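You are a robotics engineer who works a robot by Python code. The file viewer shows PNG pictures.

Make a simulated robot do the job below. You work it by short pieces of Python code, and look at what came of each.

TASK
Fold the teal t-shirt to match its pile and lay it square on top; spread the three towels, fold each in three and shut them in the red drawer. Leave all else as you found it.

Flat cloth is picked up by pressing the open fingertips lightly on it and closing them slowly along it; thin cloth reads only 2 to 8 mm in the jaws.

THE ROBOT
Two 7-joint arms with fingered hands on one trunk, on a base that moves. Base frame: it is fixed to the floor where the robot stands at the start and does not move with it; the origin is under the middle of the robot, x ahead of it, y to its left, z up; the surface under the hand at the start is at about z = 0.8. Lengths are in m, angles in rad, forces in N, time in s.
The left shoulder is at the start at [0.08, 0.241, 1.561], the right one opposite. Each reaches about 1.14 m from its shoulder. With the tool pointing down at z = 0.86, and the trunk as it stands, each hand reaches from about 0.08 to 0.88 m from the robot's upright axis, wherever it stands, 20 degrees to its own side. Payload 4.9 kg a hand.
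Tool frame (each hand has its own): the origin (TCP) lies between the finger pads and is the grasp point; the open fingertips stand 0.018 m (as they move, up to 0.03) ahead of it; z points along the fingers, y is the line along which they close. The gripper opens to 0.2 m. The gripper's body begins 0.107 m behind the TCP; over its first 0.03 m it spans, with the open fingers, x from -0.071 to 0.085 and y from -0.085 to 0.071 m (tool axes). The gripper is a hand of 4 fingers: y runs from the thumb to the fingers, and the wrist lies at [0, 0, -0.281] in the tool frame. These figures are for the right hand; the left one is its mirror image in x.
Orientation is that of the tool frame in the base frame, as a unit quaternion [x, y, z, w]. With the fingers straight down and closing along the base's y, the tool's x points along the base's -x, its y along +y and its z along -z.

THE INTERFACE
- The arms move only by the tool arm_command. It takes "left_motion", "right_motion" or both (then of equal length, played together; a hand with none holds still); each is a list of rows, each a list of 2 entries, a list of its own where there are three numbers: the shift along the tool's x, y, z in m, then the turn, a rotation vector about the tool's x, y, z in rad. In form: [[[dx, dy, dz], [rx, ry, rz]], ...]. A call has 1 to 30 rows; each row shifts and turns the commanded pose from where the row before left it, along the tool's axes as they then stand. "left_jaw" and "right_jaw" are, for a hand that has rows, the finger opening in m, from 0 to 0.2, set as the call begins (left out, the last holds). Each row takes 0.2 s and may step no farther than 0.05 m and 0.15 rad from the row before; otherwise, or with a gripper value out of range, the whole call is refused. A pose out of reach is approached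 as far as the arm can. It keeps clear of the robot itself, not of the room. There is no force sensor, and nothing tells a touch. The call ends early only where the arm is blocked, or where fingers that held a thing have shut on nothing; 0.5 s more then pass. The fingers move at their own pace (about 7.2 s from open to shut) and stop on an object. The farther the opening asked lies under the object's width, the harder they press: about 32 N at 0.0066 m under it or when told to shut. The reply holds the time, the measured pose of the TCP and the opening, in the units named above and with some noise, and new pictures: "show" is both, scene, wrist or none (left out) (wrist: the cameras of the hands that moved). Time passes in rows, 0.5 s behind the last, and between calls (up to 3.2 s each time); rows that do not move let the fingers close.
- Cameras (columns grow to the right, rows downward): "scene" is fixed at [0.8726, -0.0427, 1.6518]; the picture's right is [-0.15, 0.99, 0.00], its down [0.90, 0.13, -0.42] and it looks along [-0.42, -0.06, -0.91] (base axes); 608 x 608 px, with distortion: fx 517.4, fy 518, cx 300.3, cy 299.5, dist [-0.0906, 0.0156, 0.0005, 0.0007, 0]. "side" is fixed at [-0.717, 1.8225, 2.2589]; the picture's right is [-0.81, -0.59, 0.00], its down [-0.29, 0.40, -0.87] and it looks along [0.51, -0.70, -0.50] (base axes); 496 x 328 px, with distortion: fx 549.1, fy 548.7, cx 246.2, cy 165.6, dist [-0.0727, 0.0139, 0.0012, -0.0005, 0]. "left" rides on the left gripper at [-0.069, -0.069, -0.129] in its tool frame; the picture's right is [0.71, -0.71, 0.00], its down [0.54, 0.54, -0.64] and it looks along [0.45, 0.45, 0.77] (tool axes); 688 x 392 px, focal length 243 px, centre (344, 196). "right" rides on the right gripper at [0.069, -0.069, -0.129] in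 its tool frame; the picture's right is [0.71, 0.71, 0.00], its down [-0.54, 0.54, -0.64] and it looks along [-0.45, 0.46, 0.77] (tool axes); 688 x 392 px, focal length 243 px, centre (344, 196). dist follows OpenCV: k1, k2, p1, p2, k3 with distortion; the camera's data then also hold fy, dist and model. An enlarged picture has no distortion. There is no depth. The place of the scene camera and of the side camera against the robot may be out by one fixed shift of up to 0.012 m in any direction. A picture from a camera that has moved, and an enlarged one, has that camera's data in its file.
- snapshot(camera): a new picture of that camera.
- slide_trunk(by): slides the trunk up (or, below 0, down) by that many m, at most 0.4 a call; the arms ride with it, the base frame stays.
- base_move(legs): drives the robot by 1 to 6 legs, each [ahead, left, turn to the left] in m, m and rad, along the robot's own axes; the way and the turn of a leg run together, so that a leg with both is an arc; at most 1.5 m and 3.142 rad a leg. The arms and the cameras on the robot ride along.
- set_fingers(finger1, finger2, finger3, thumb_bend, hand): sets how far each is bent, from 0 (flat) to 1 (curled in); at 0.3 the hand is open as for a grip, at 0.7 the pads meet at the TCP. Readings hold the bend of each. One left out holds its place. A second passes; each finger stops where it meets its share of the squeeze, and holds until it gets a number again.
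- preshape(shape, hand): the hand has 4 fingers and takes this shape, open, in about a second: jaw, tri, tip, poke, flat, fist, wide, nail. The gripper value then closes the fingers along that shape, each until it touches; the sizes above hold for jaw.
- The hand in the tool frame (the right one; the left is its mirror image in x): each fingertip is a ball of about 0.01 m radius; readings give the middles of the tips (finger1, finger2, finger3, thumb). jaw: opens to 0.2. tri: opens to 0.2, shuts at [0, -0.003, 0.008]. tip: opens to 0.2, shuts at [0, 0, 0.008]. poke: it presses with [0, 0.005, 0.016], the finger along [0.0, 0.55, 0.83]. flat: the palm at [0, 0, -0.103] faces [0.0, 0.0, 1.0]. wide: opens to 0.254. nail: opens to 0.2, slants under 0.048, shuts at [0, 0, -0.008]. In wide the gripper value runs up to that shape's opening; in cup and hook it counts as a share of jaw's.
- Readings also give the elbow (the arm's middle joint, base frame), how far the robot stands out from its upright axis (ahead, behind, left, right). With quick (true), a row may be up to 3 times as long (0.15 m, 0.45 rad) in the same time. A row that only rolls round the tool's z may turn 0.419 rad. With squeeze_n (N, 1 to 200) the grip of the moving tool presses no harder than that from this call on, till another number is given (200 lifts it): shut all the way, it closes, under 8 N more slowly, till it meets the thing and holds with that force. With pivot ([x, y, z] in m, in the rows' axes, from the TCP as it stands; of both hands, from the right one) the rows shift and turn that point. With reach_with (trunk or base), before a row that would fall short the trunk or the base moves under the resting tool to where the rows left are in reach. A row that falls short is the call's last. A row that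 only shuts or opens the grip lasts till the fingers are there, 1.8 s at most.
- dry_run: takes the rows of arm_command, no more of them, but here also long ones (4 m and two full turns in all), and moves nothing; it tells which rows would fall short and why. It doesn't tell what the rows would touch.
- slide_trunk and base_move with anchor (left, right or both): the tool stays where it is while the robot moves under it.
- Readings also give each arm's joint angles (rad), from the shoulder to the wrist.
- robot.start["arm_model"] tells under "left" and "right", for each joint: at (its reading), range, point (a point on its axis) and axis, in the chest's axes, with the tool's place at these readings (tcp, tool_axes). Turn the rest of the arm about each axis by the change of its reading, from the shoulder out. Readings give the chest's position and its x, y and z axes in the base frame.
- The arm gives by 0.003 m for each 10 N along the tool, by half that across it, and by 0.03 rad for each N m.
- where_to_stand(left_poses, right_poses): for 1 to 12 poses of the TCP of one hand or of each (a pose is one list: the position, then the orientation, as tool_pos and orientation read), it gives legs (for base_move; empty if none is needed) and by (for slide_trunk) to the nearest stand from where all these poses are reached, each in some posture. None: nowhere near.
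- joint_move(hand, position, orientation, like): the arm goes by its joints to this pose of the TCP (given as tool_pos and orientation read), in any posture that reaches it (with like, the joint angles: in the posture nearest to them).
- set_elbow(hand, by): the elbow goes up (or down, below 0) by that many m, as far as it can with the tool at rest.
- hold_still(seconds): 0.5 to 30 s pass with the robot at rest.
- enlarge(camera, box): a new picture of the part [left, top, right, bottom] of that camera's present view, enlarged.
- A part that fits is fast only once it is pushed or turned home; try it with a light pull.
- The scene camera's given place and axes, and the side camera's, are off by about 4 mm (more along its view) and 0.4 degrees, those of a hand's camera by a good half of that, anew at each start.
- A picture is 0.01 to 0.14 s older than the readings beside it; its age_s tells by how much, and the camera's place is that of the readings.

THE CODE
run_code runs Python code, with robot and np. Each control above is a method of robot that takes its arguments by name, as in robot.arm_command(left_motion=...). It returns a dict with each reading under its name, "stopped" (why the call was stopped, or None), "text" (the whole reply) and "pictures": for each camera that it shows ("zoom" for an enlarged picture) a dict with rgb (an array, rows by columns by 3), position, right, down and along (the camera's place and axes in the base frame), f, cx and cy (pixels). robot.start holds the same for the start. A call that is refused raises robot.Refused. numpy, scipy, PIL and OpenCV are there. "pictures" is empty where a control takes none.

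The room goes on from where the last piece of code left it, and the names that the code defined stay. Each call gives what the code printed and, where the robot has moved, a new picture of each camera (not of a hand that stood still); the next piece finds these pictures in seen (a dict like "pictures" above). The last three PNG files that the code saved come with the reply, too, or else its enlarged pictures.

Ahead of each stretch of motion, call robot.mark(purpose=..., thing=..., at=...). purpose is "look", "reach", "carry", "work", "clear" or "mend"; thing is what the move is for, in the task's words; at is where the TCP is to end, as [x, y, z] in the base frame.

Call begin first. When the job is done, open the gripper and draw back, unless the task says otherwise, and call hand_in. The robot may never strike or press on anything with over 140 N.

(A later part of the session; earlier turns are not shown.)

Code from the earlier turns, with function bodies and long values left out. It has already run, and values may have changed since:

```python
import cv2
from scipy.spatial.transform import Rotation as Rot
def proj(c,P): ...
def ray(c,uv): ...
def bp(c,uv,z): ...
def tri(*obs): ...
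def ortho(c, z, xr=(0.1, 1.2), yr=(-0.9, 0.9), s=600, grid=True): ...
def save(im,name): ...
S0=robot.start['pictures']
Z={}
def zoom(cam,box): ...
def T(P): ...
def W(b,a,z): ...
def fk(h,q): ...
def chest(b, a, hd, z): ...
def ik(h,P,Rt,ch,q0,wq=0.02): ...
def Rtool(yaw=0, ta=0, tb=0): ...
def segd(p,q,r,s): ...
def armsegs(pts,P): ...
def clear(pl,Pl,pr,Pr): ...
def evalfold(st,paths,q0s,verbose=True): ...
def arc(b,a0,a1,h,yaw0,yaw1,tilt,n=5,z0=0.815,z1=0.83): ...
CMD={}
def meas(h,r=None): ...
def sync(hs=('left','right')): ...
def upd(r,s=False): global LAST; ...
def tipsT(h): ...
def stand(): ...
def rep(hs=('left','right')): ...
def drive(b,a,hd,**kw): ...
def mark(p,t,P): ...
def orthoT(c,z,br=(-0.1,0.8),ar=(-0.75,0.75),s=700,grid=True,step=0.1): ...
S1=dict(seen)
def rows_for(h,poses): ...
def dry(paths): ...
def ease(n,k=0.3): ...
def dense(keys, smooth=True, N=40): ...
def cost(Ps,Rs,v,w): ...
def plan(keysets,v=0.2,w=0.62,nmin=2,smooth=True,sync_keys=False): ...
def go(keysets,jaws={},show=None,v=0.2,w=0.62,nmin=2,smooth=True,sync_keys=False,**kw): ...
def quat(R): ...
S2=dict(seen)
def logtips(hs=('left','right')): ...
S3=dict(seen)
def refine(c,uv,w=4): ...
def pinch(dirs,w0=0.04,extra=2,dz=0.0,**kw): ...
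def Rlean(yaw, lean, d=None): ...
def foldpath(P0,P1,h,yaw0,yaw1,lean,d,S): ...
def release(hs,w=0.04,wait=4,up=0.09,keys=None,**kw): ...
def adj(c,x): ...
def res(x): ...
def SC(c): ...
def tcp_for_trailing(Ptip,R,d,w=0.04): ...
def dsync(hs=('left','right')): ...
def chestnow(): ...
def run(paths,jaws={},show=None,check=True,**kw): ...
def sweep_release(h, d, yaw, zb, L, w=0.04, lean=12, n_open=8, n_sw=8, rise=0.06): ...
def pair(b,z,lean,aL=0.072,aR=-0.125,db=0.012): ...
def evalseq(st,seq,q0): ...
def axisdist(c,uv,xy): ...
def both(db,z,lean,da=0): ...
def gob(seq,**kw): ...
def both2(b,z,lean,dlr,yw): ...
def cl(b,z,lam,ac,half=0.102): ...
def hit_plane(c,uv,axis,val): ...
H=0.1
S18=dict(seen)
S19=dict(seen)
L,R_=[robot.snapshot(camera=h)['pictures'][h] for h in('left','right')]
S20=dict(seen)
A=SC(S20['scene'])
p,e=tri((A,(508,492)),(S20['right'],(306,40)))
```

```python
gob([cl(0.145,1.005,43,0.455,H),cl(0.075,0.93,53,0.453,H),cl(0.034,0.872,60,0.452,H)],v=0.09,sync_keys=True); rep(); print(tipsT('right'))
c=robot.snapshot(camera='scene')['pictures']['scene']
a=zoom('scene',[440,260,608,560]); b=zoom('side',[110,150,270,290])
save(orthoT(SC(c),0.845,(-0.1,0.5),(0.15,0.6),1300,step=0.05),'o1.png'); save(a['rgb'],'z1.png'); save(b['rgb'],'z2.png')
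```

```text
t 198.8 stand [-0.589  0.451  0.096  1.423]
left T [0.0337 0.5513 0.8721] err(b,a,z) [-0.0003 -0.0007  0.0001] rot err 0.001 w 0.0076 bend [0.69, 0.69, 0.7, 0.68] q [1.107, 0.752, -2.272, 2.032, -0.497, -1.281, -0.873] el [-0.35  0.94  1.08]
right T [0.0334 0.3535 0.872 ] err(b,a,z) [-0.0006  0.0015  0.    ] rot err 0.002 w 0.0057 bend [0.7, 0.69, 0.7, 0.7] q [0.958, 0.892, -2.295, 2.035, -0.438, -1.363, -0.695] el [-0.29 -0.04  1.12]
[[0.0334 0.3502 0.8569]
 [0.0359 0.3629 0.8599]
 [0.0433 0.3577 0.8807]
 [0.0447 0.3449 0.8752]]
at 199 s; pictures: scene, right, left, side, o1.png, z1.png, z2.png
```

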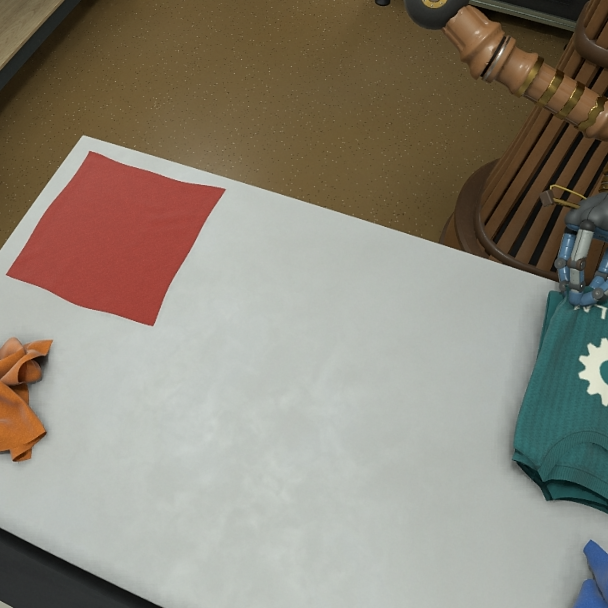

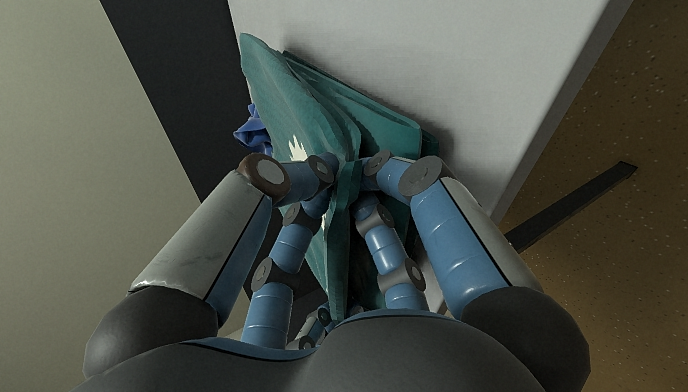

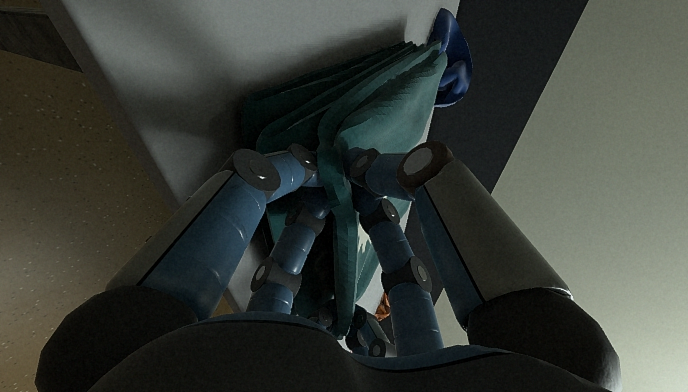

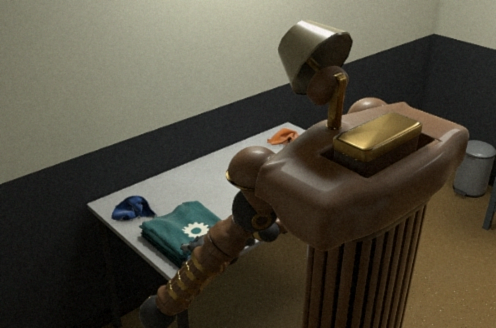

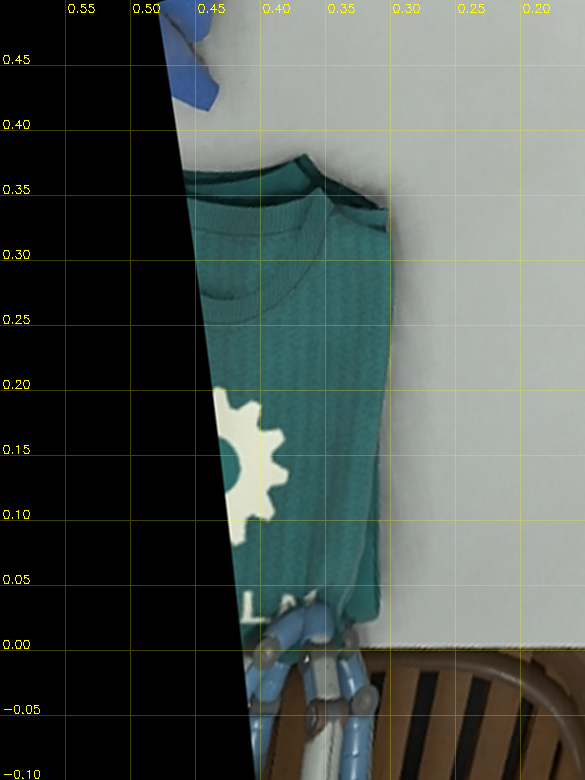

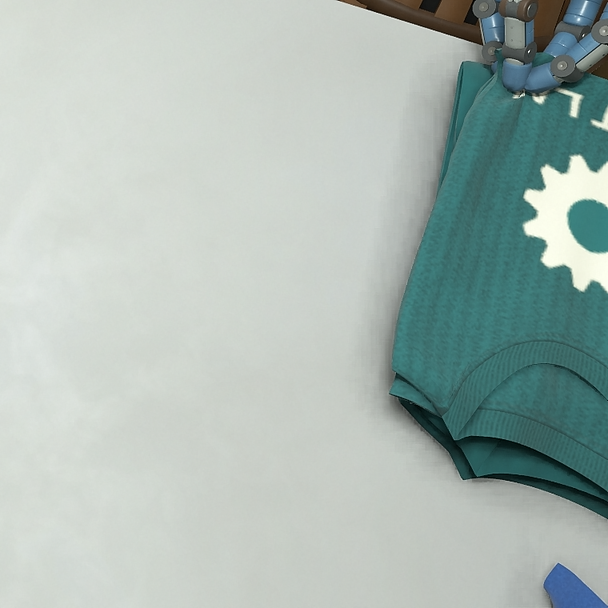

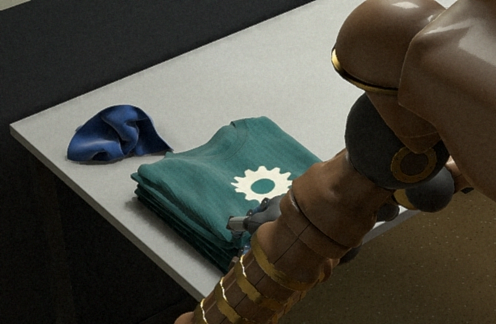

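```python
mark('clear','teal t-shirt',W(-0.04,0.55,0.97))
k=[cl(0.0,0.870,58,0.452,0.103),cl(-0.03,0.885,50,0.452,0.106),cl(-0.02,0.98,30,0.452,0.115)]
p=plan({h:[x[h] for x in k] for h in('left','right')},v=0.09)
run({h:[CMD[h]]*5+p[h] for h in p},{'left':0.036,'right':0.036}); rep()
a=zoom('scene',[440,260,608,560]); b=zoom('side',[90,170,250,290])
```

```text
t 203.5 stand [-0.589  0.451  0.096  1.424]
left T [-0.0198  0.5658  0.9803] err(b,a,z) [ 0.0002 -0.0012  0.0003] rot err 0.006 w 0.0353 bend [0.63, 0.63, 0.63, 0.63] q [1.009, 0.773, -1.803, 2.328, 0.318, -1.756, -1.241] el [-0.31  0.93  1.1 ]
right T [-0.0197  0.338   0.9801] err(b,a,z) [0.0003 0.001  0.0001] rot err 0.004 w 0.0378 bend [0.63, 0.63, 0.63, 0.62] q [0.941, 1.005, -1.883, 2.334, 0.435, -1.658, -1.004] el [-0.26 -0.06  1.17]
at 203 s; pictures: scene, right, left, side, 215_zoom.png, 216_zoom.png
```

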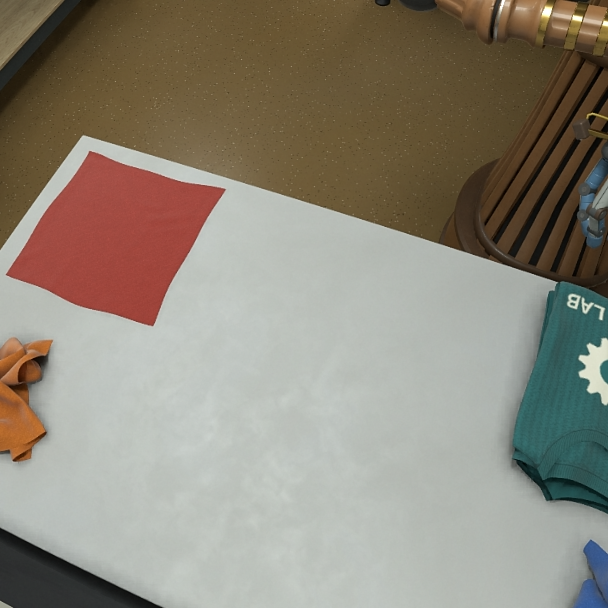

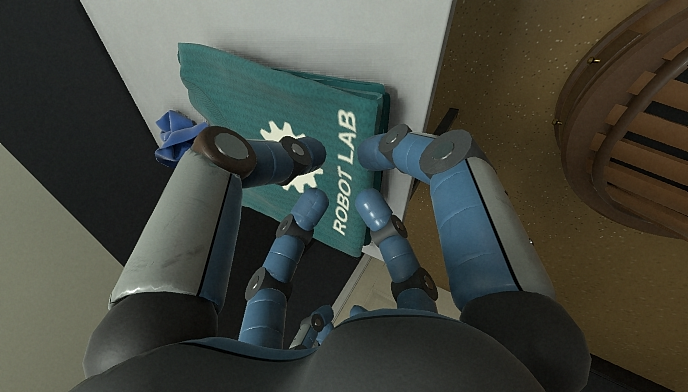

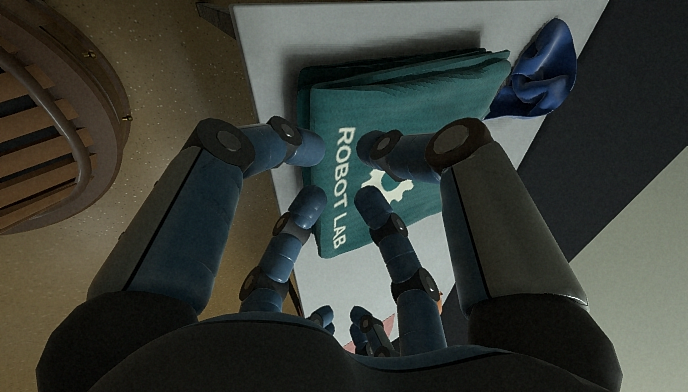

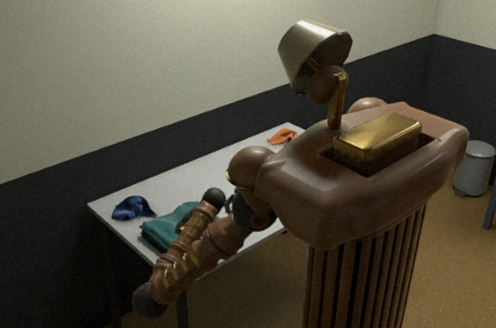

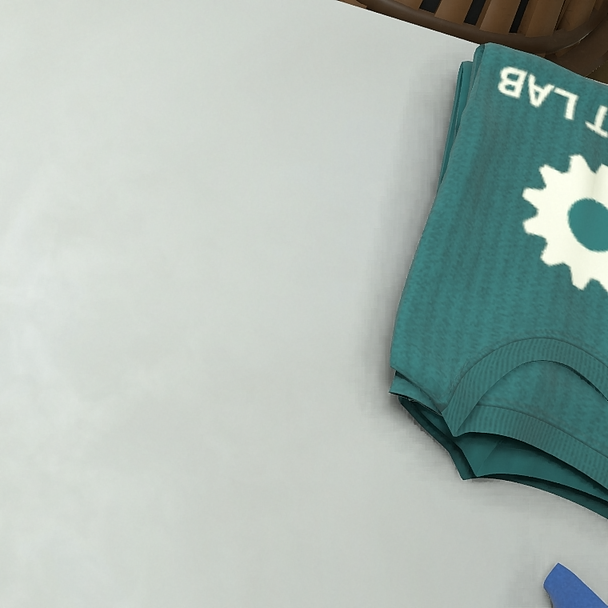

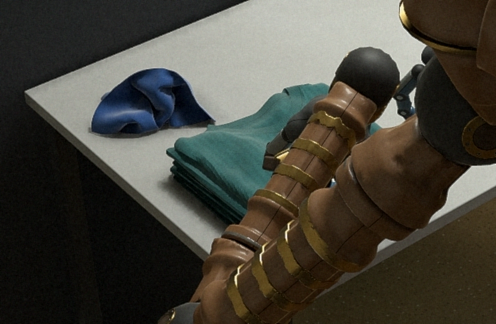

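```python
S21=dict(seen); L,R_=S21['left'],S21['right']; A=SC(S21['scene'])
for n,o in [('near R',[(R_,(380,97)),(L,(322,258)),(A,(558,282))]),('near L',[(R_,(360,257)),(L,(311,89))]),('far R',[(R_,(179,43)),(A,(513,450))])]:
    p,e=tri(*o); print(n,T(p),e)
print('far L',T(bp(L,(511,65),0.852)),T(bp(L,(509,52),0.84)))
B1=zoom('left',[470,5,600,130]); B2=zoom('right',[140,95,225,180]); B3=zoom('side',[103,187,163,227])
```

```text
near R [0.0082 0.3184 0.8575] [0.0014, 0.0026, 0.0022]
near L [0.0152 0.5893 0.8567] [0.0021, 0.0021]
far R [0.3278 0.2979 0.8539] [0.0004, 0.0004]
far L [0.3584 0.5735 0.852 ] [0.3604 0.5896 0.84  ]
at 203 s; pictures: 218_zoom.png, 219_zoom.png, 220_zoom.png
```

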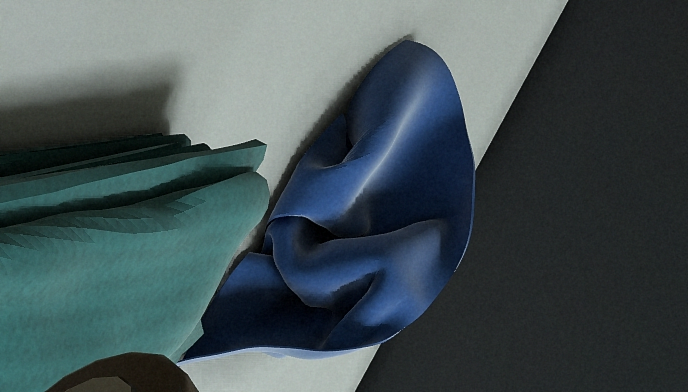

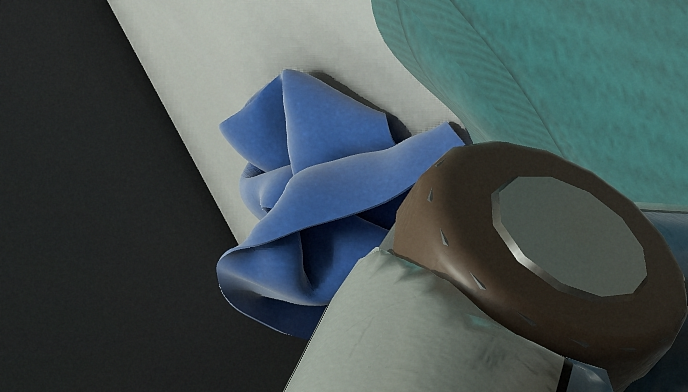

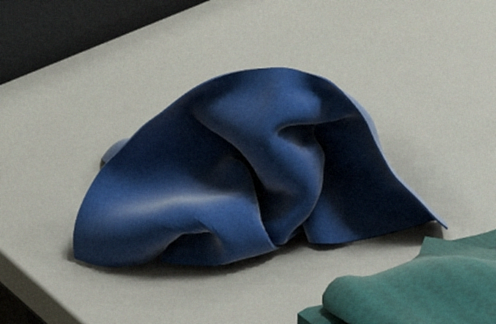

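```python
def crop(c,box,k=5,gain=1.6):
    im=c['rgb'][box[1]:box[3],box[0]:box[2]].astype(np.float32)*gain
    im=cv2.resize(np.clip(im,0,255).astype(np.uint8),None,fx=k,fy=k,interpolation=cv2.INTER_CUBIC)
    for x in range((box[0]//20+1)*20,box[2],20): cv2.putText(im,str(x),((x-box[0])*k-10,10),0,0.35,(255,255,0),1); cv2.line(im,((x-box[0])*k+k//2,12),((x-box[0])*k+k//2,18),(255,255,0),1)
    for y in range((box[1]//20+1)*20,box[3],20): cv2.putText(im,str(y),(8,(y-box[1])*k+5),0,0.35,(255,255,0),1); cv2.line(im,(0,(y-box[1])*k+k//2),(6,(y-box[1])*k+k//2),(255,255,0),1)
    return im
def grid(ims,n=2):
    h=max(i.shape[0] for i in ims); w=max(i.shape[1] for i in ims)
    ims=[np.pad(i,((0,h-i.shape[0]),(0,w-i.shape[1]),(0,0))) for i in ims]
    while len(ims)%n: ims.append(np.zeros_like(ims[0]))
    return np.vstack([np.hstack(ims[i:i+n]) for i in range(0,len(ims),n)])
save(grid([crop(S3['right'],(320,180,460,300),4),crop(S19['left'],(320,0,430,120),4),crop(S20['left'],(355,5,465,130),4,2.2),crop(S20['right'],(245,100,330,170),6),crop(S1['right'],(325,245,415,320),6),crop(S2['left'],(605,130,688,215),5)],3),'g1.png')
```

```text
at 203 s; pictures: g1.png
```

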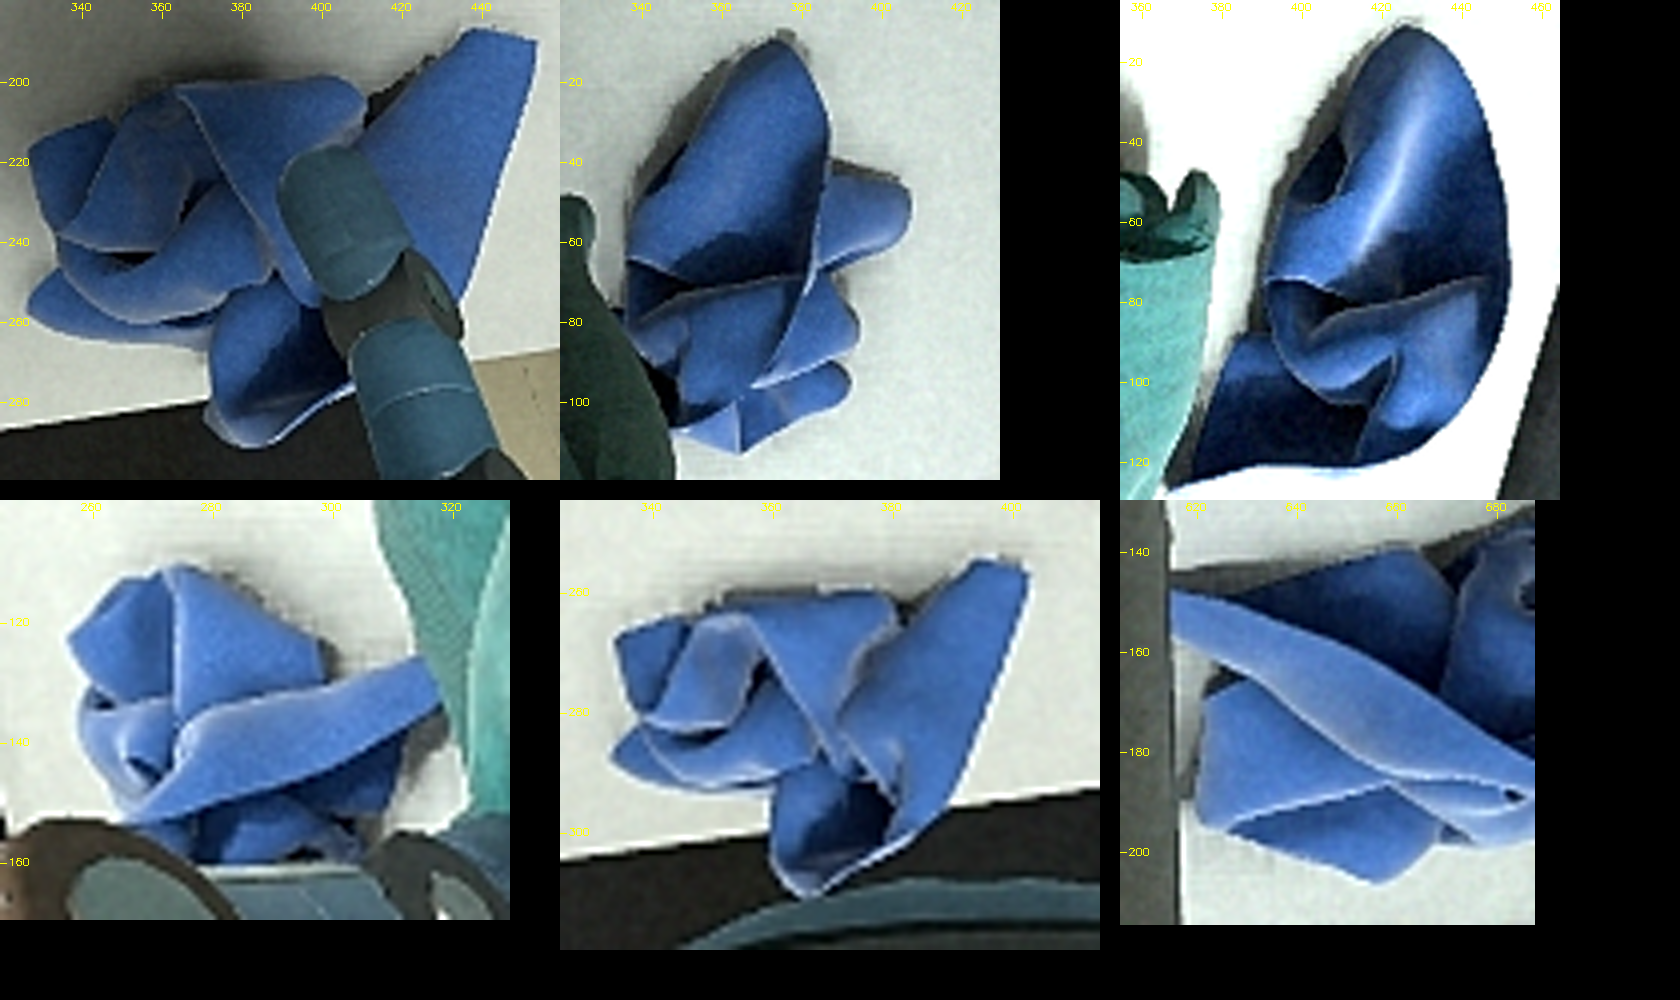

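```python
A=SC(S21['scene'])
for n,o in [('C1',[(S20['left'],(366,127.5)),(S3['right'],(453.5,190)),(A,(591,540))]),('C2',[(B1,(411,38)),(S19['left'],(377,8)),(S20['left'],(428,11))]),('C2b',[(B1,(411,38)),(B3,(75,259))]),('C1b',[(B3,(446,227)),(S3['right'],(453.5,190))]),('C3?',[(S3['right'],(364,201)),(S19['left'],(364,112)),(B2,(282,72))])]:
    p,e=tri(*o); print(n,T(p),e)
def poly(p,n=30):
    p=np.array(p,float); return np.vstack([a+(b-a)*np.linspace(0,1,n,endpoint=False)[:,None] for a,b in zip(p[:-1],p[1:])]+[p[-1:]])
def curve3d(c0,pts,others,zr=(0.797,0.93)):
    out=[]
    for uv in pts:
        zs=np.linspace(*zr,140); P=np.array([bp(c0,uv,z) for z in zs]); err=0
        for c,pl in others:
            q=proj(c,P); d=np.linalg.norm(q[:,None]-poly(pl)[None],axis=-1).min(1)/c['f']*np.linalg.norm(P-c['position'],axis=1); err=err+d**2
        i=np.argmin(err); out.append(P[i]); print(uv,T(P[i]),'%.4f'%np.sqrt(err[i]))
    return np.array(out)
e_B1=[(411,38),(432,52),(452,80),(467,125),(474,180),(471,225),(458,268),(435,300),(405,330),(370,347),(320,351),(260,348),(215,352),(182,361)]
e_S19=[(377,8),(382,18),(387,32),(386,50),(383,67),(379,78),(374,88),(368,96),(355,104),(346,108)]
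e_S3=[(453.5,190),(448,212),(441,238),(434,258),(420,268),(406,276),(395,285),(385,291),(378,290),(372,283)]
e_S1=[(403,256),(399,272),(394,286),(388,296),(380,303),(372,308),(366,310.5),(362,308),(360,302)]
E=curve3d(B1,e_B1,[(S19['left'],e_S19),(S1['right'],e_S1),(S3['right'],e_S3)])
print('length',np.linalg.norm(np.diff(E,axis=0),axis=1).sum())
```

```text
C1 [0.4079 0.4592 0.8049] [0.0029, 0.0015, 0.002]
C2 [0.5342 0.6269 0.8031] [0.0011, 0.0014, 0.0011]
C2b [0.5417 0.6245 0.8025] [0.0022, 0.0022]
C1b [0.4142 0.4548 0.8132] [0.0033, 0.0033]
C3? [0.5202 0.4427 0.816 ] [0.0047, 0.0052, 0.0045]
(411, 38) [0.5408 0.6257 0.8008] 0.0313
(432, 52) [0.5434 0.6197 0.8142] 0.0172
(452, 80) [0.5432 0.6074 0.8314] 0.0073
(467, 125) [0.5398 0.5875 0.8515] 0.0033
(474, 180) [0.5272 0.5638 0.8735] 0.0036
(471, 225) [0.5209 0.5432 0.886 ] 0.0057
(458, 268) [0.5139 0.5222 0.8936] 0.0080
(435, 300) [0.4987 0.5071 0.8965] 0.0065
(405, 330) [0.4834 0.4918 0.8956] 0.0089
(370, 347) [0.4647 0.4832 0.8898] 0.0068
(320, 351) [0.4512 0.4768 0.8707] 0.0091
(260, 348) [0.439  0.4712 0.842 ] 0.0304
(215, 352) [0.4303 0.4626 0.82  ] 0.0464
(182, 361) [0.4248 0.4517 0.8037] 0.0586
length 0.31369343907407626
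at 203 s; pictures: none, as the robot has not moved
```

```python
st=np.array(stand()[:2])
for z in (0.0,0.1):
    print(z,[(T(bp(S21['right'],uv,z))[:2]-st).round(3) for uv in [(553,130),(562,80),(590,35),(565,180),(610,218),(680,236)]])
print('leg foot',T(bp(S21['left'],(200,4),0)),T(bp(S21['right'],(455,108),0)),T(bp(S0['side'],(183,327),0.45)))
print('right leg foot',T(bp(S18['side'],(363,281),0)))
print('other',T(bp(Z['dr'],(0,0),0)))
```

```text
0.0 [array([0.263, 0.167]), array([0.313, 0.006]), array([ 0.305, -0.118]), array([0.14 , 0.345]), array([-0.057,  0.454]), array([-0.247,  0.448])]
0.1 [array([0.285, 0.133]), array([ 0.331, -0.014]), array([ 0.324, -0.126]), array([0.174, 0.294]), array([-0.005,  0.393]), array([-0.178,  0.388])]
leg foot [0.0084 0.6345 0.    ] [ 0.0173  0.6031 -0.    ] [0.0816 0.584  0.45  ]
right leg foot [ 0.02   -0.6841  0.    ]
other [ 1.1243 -1.2157  0.    ]
at 203 s; pictures: none, as the robot has not moved
```

```python
gR=np.array([0.424,0.462]); gL=np.array([0.535,0.612])
mark('reach','blue towel',W(*gR,0.82))
drive(-0.27,0.25,10); dsync()
go({'left':[(W(gL[0],gL[1]+0.01,0.985),Rtool(113))],'right':[(W(gR[0]-0.01,gR[1]-0.01,0.985),Rtool(-21))]},jaws={'left':0.05,'right':0.04},v=0.22)
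upd(robot.slide_trunk(by=-0.07)); dsync(); rep()
B4=zoom('left',[230,40,480,260]); B5=zoom('right',[230,40,480,260])
```

```text
t 211.8 stand [-0.27   0.257 10.066  1.354]
left T [0.5344 0.6214 0.9164] err(b,a,z) [-0.0001 -0.0005  0.0005] rot err 0.000 w 0.0489 bend [0.6, 0.6, 0.6, 0.6] q [0.473, 1.22, -1.335, 1.063, 1.147, -1.585, -2.37] el [0.13 0.73 1.21]
right T [0.4133 0.452  0.9157] err(b,a,z) [-0.0004 -0.0004  0.0005] rot err 0.000 w 0.0414 bend [0.62, 0.62, 0.62, 0.61] q [0.171, 1.026, -1.206, 1.405, 0.949, -1.785, 0.028] el [0.24 0.07 1.14]
at 212 s; pictures: scene, right, left, side, 227_zoom.png, 228_zoom.png
```

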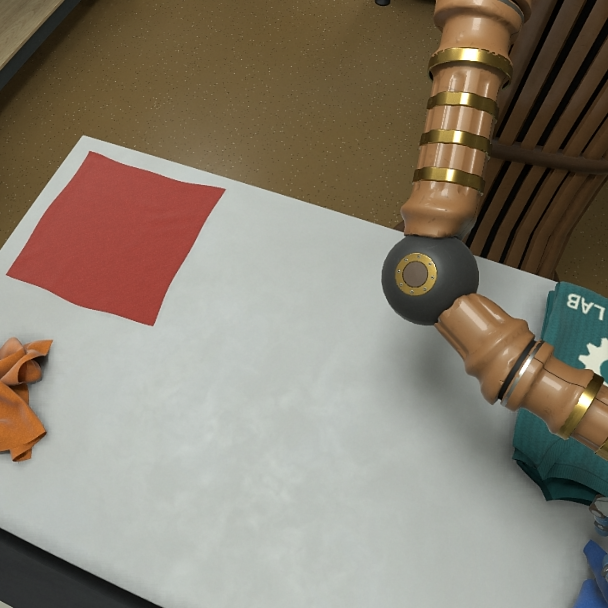

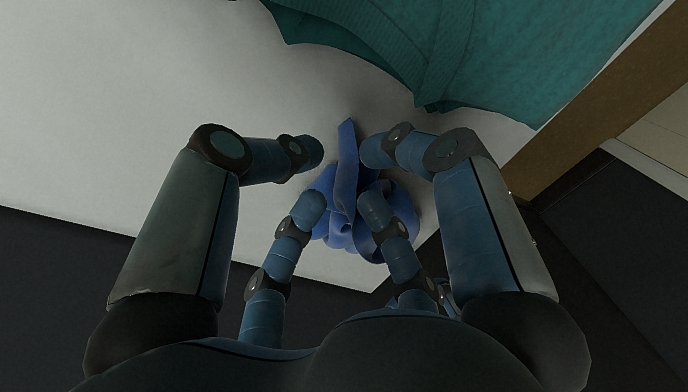

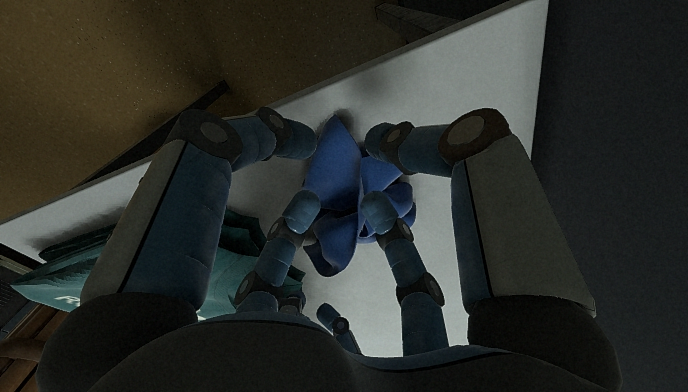

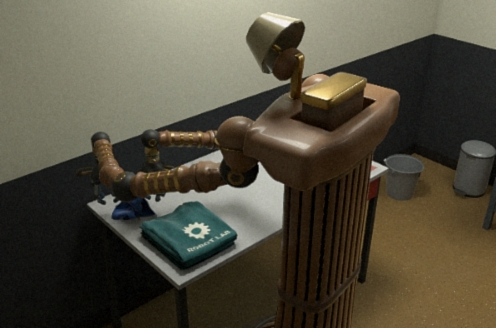

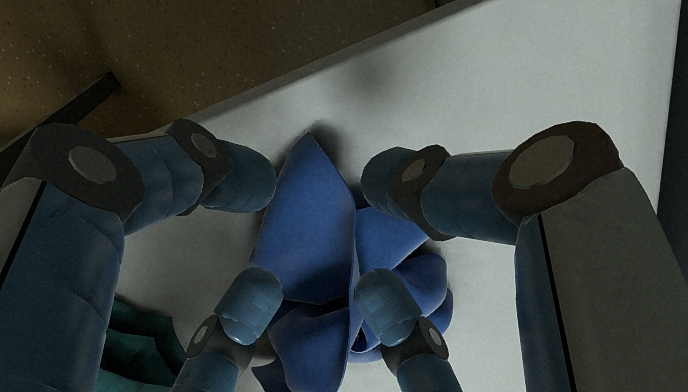

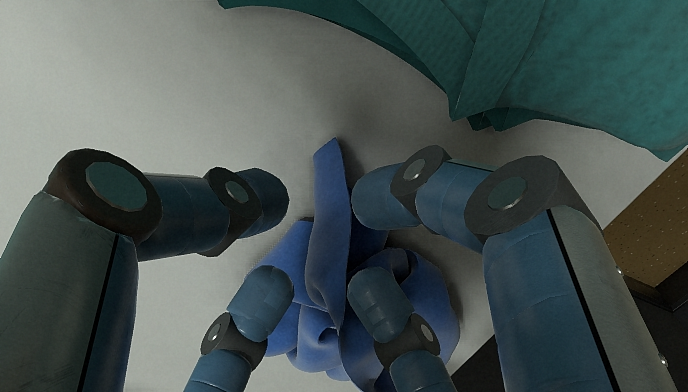

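```python
S22=dict(seen)
for n,o in [('C1',[(B5,(334,137)),(S3['right'],(453.5,190)),(S20['left'],(366,127.5))]),('C1 bend',[(B5,(313,154)),(S3['right'],(438,187))]),('C2',[(B4,(310,132)),(B1,(411,38)),(S19['left'],(377,8))])]:
    p,e=tri(*o); print(n,T(p),e)
print('neck tip L',T(bp(B5,(453,121),0.85)),T(bp(B5,(453,121),0.84)),'lower',T(bp(B5,(472,130),0.82)))
print([T(bp(B4,uv,0.801)) for uv in [(290,160),(270,200),(255,250)]])
save(orthoT(S22['right'],0.85,(0.2,0.6),(0.25,0.7),1500,step=0.05),'o1.png')
```

```text
C1 [0.409  0.457  0.8045] [0.0015, 0.0021, 0.0024]
C1 bend [0.427  0.4508 0.8014] [0.0014, 0.0014]
C2 [0.5306 0.6275 0.8069] [0.0017, 0.0016, 0.0025]
neck tip L [0.365  0.4929 0.85  ] [0.3672 0.4971 0.84  ] lower [0.3713 0.5174 0.82  ]
[array([0.5101, 0.6142, 0.801 ]), array([0.4869, 0.5941, 0.801 ]), array([0.4595, 0.5624, 0.801 ])]
at 212 s; pictures: o1.png
```

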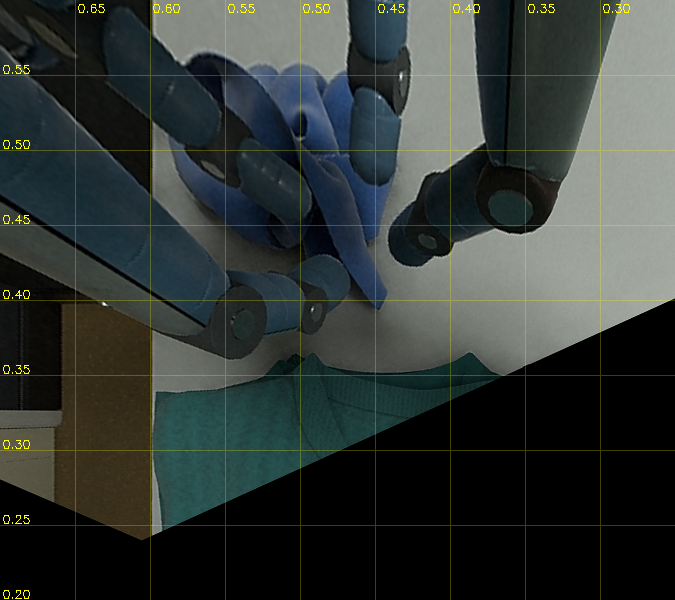

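```python
Rr=Rtool(-14,0,-10); Rl=Rtool(113)
go({'left':[(W(0.533,0.618,0.85),Rl),(W(0.531,0.609,0.8208),Rl)],'right':[(W(0.427,0.461,0.86),Rr),(W(0.429,0.462,0.8235),Rr)]},v=0.1,sync_keys=True); rep()
c1=robot.snapshot(camera='left')['pictures']['left']; c2=robot.snapshot(camera='right')['pictures']['right']
run({'left':[CMD['left']]*11,'right':[(CMD['right'][0]-[0,0,0.0015*min(1,i/6)],Rr) for i in range(11)]},{'left':0,'right':0}); rep()
B4=zoom('left',[260,100,440,240]); B5=zoom('right',[260,100,440,240])
```

```text
t 213.5 stand [-0.27   0.257 10.066  1.354]
left T [0.5311 0.6091 0.8201] err(b,a,z) [ 0.0001  0.0001 -0.0007] rot err 0.005 w 0.0489 bend [0.6, 0.6, 0.6, 0.6] q [0.41, 1.122, -1.354, 0.932, 1.08, -1.468, -2.423] el [0.13 0.7  1.17]
right T [0.429  0.4614 0.8234] err(b,a,z) [-0.     -0.0006 -0.0001] rot err 0.008 w 0.0414 bend [0.62, 0.62, 0.62, 0.61] q [0.04, 1.012, -1.161, 1.004, 1.038, -1.66, -0.291] el [0.23 0.12 1.13]
t 218.1 stand [-0.27   0.257 10.066  1.354]
left T [0.5313 0.6099 0.8231] err(b,a,z) [0.0003 0.0009 0.0023] rot err 0.003 w 0.0 bend [0.67, 0.67, 0.67, 0.7] q [0.41, 1.124, -1.353, 0.932, 1.082, -1.468, -2.423] el [0.13 0.7  1.17]
right T [0.4287 0.4624 0.8255] err(b,a,z) [-0.0003  0.0004  0.0035] rot err 0.006 w 0.0 bend [0.65, 0.67, 0.65, 0.7] q [0.038, 1.012, -1.161, 1.005, 1.037, -1.658, -0.291] el [0.23 0.12 1.13]
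at 218 s; pictures: scene, right, left, side, 236_zoom.png, 237_zoom.png
```

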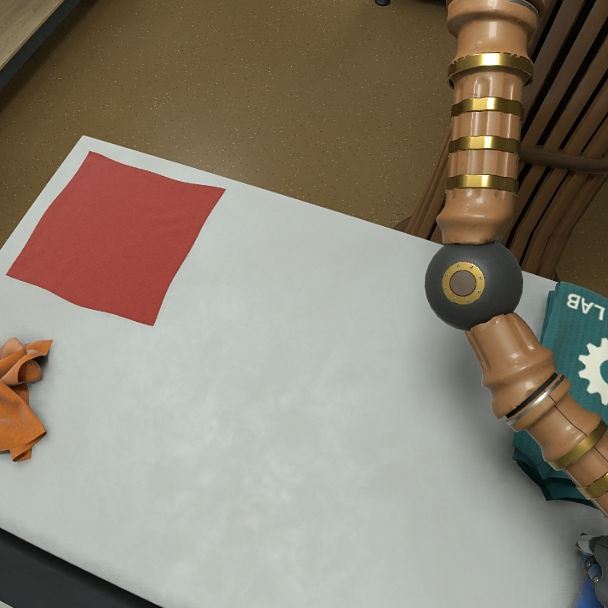

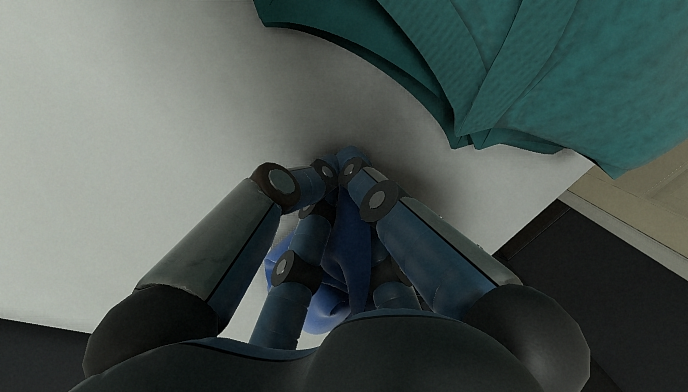

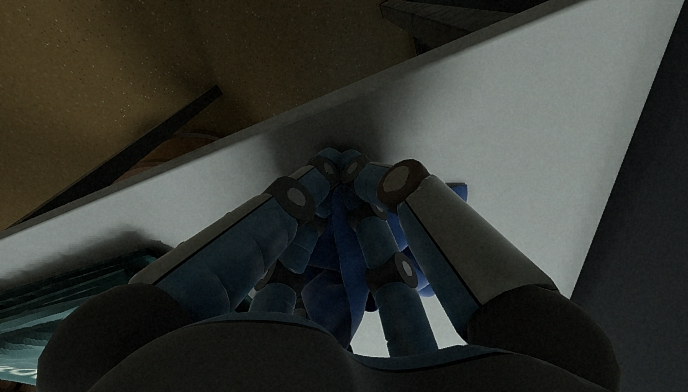

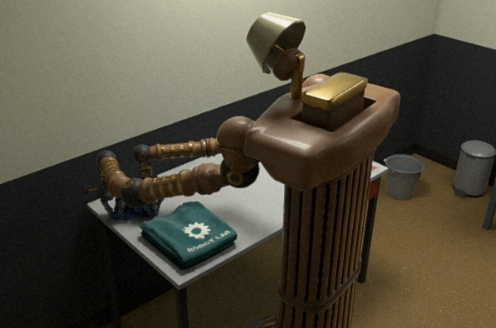

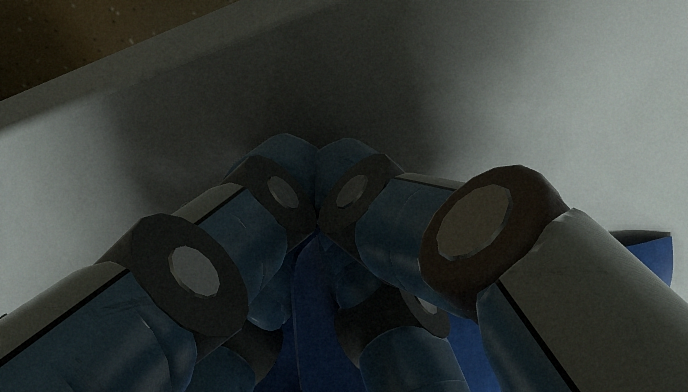

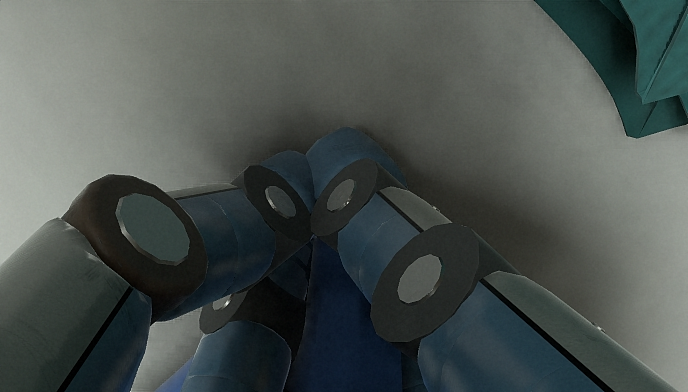

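```python
mark('work','blue towel',W(0.5,0.37,1.17))
go({'left':[(W(0.535,0.609,0.90),Rtool(116)),(W(0.52,0.615,1.0),Rtool(125))],'right':[(W(0.44,0.45,0.90),Rtool(0,0,-5)),(W(0.47,0.385,1.0),Rtool(25))]},v=0.12,sync_keys=True); rep()
b=zoom('side',[70,130,210,240])
```

```text
t 220.8 stand [-0.27   0.257 10.066  1.353]
left T [0.5204 0.6145 1.    ] err(b,a,z) [ 0.0004 -0.0005  0.    ] rot err 0.006 w 0.0 bend [0.67, 0.67, 0.67, 0.7] q [0.506, 1.276, -1.265, 1.196, 1.175, -1.73, -2.103] el [0.13 0.75 1.24]
right T [0.4696 0.384  1.    ] err(b,a,z) [-0.0004 -0.001   0.    ] rot err 0.011 w 0.0 bend [0.65, 0.66, 0.65, 0.7] q [0.291, 1.183, -1.22, 1.412, 1.122, -1.826, -0.833] el [0.27 0.02 1.2 ]
at 221 s; pictures: scene, right, left, side, 241_zoom.png
```

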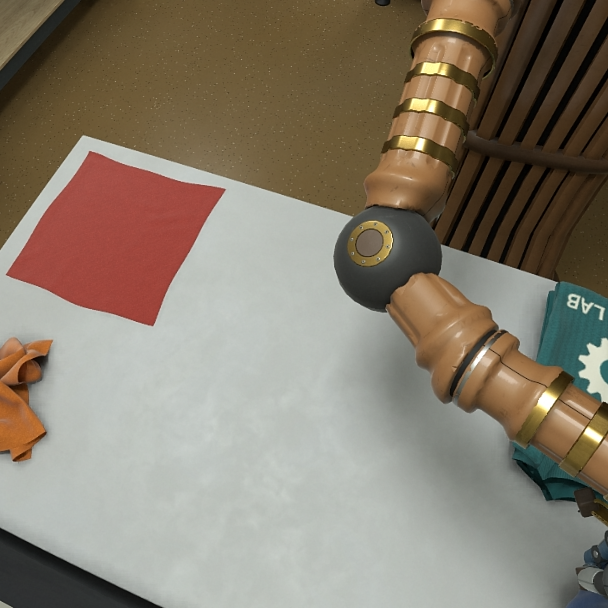

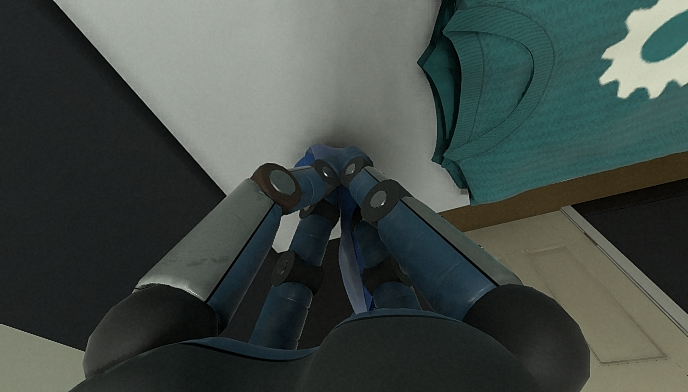

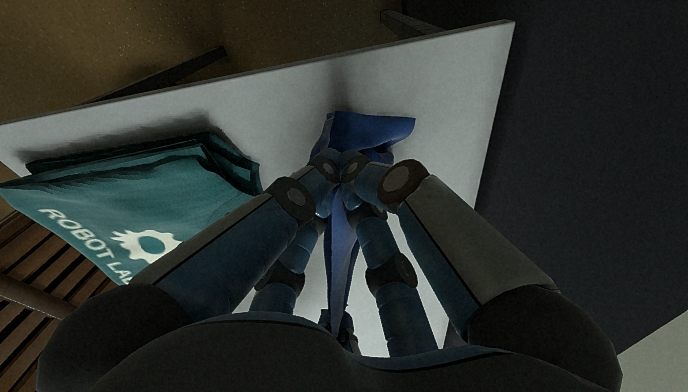

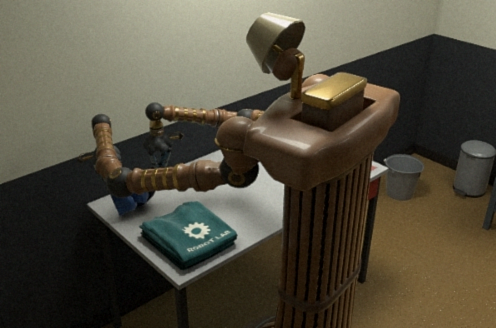

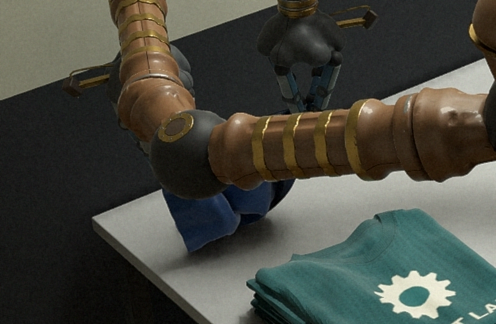

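```python
upd(robot.slide_trunk(by=0.09)); dsync()
def Rhd(yaw,lam,hd): return Rot.from_euler('z',np.radians(hd)).as_matrix()@Rtool(yaw,0,lam)
go({'left':[(W(0.535,0.535,1.195),Rhd(135,18,10))],'right':[(W(0.581,0.272,1.195),Rhd(45,18,10))]},v=0.16)
mark('carry','blue towel',W(0.34,0.2,1.19))
drive(-0.50,0.07,0); dsync(); rep()
a=zoom('scene',[250,250,608,608]); b=zoom('side',[170,90,330,230])
```

```text
t 230.5 stand [-0.499  0.071 -0.076  1.442]
left T [0.3413 0.1966 1.1953] err(b,a,z) [ 0.     -0.0014  0.0002] rot err 0.000 w 0.0 bend [0.67, 0.67, 0.67, 0.7] q [0.508, 1.306, -1.206, 1.536, 1.021, -1.71, -1.491] el [-0.02  0.49  1.34]
right T [ 0.3408 -0.0648  1.1965] err(b,a,z) [ 0.0001 -0.0018 -0.0005] rot err 0.000 w 0.0 bend [0.65, 0.66, 0.65, 0.7] q [0.534, 1.346, -1.258, 1.548, 1.061, -1.674, -1.473] el [-0.02 -0.36  1.36]
at 231 s; pictures: scene, right, left, side, 249_zoom.png, 250_zoom.png
```

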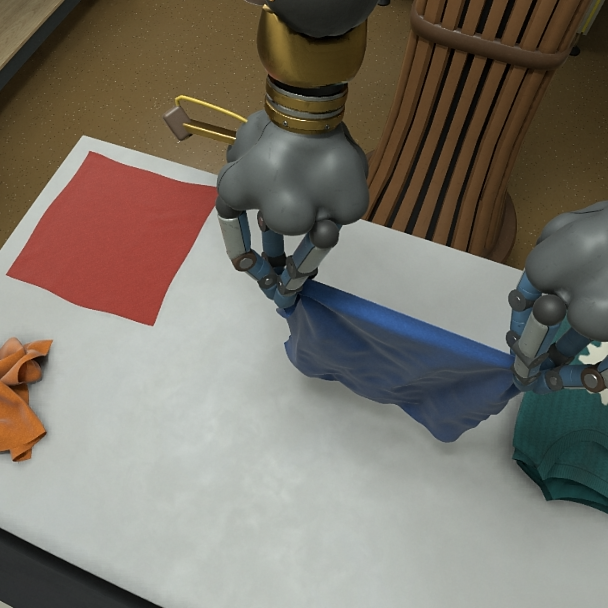

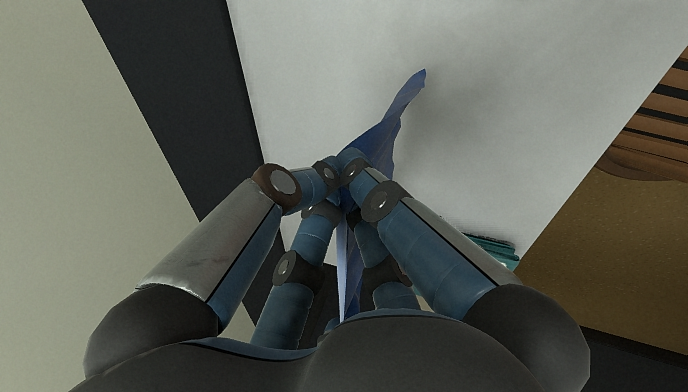

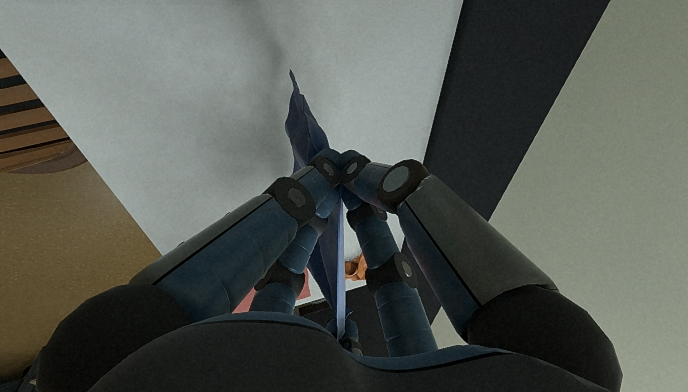

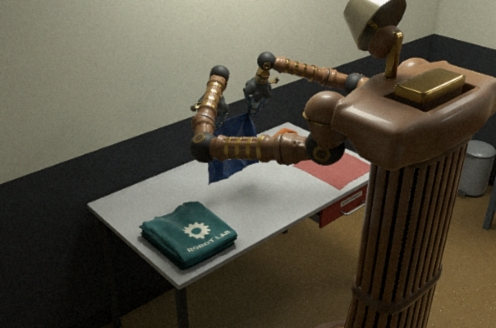

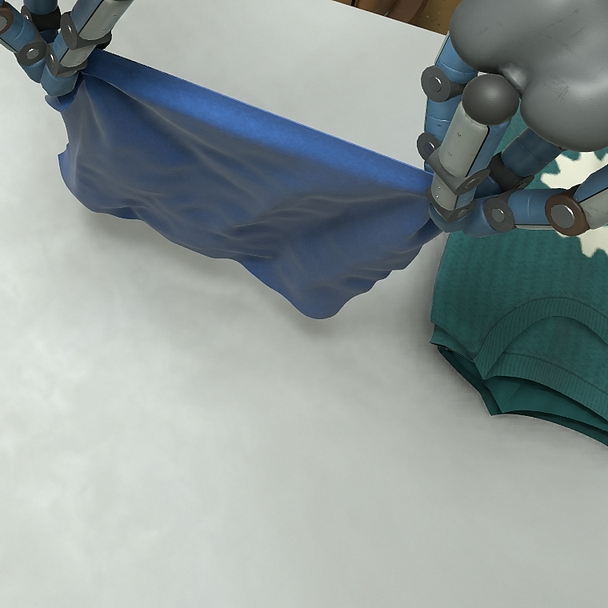

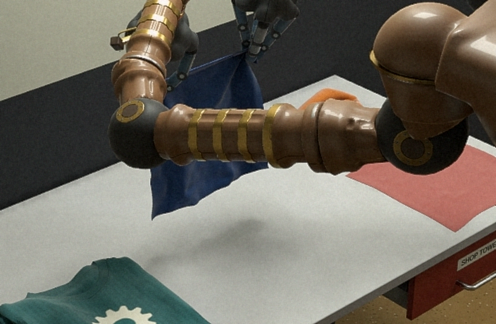

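```python
S23=dict(seen); A=SC(a)
for n,o in [('L corner',[(S23['left'],(290,69)),(b,(152,218))]),('R corner',[(S23['right'],(425,69)),(b,(271,167))]),('R corner',[(S23['right'],(425,69)),(A,(47,97))]),('R corner',[(S23['right'],(425,69)),(A,(58,156))]),('L corner',[(S23['left'],(290,69)),(A,(398,270))])]:
    p,e=tri(*o); print(n,T(p),e)
for z in (0.88,0.9): print(z,T(bp(S23['right'],(425,69),z)),T(bp(S23['left'],(290,69),z)),T(bp(A,(320,318),z)),T(bp(A,(100,213),z)),T(bp(A,(230,259),z)))
x=zoom('right',[320,50,460,200]); y=zoom('left',[240,50,380,200])
```

```text
L corner [0.3495 0.2065 0.9089] [0.0013, 0.0013]
R corner [ 0.3109 -0.0836  0.9339] [0.0003, 0.0003]
R corner [ 0.306  -0.0976  1.0202] [0.0044, 0.0044]
R corner [ 0.3129 -0.0816  0.9183] [0.002, 0.002]
L corner [0.3362 0.2215 0.9946] [0.0038, 0.0038]
0.88 [ 0.3125 -0.0723  0.88  ] [0.3521 0.1991 0.88  ] [0.3626 0.1928 0.88  ] [ 0.3415 -0.0297  0.88  ] [0.3398 0.1004 0.88  ]
0.9 [ 0.312  -0.0764  0.9   ] [0.3498 0.2034 0.9   ] [0.3678 0.1887 0.9   ] [ 0.3472 -0.028   0.9   ] [0.3455 0.0987 0.9   ]
at 234 s; pictures: 252_zoom.png, 253_zoom.png
```

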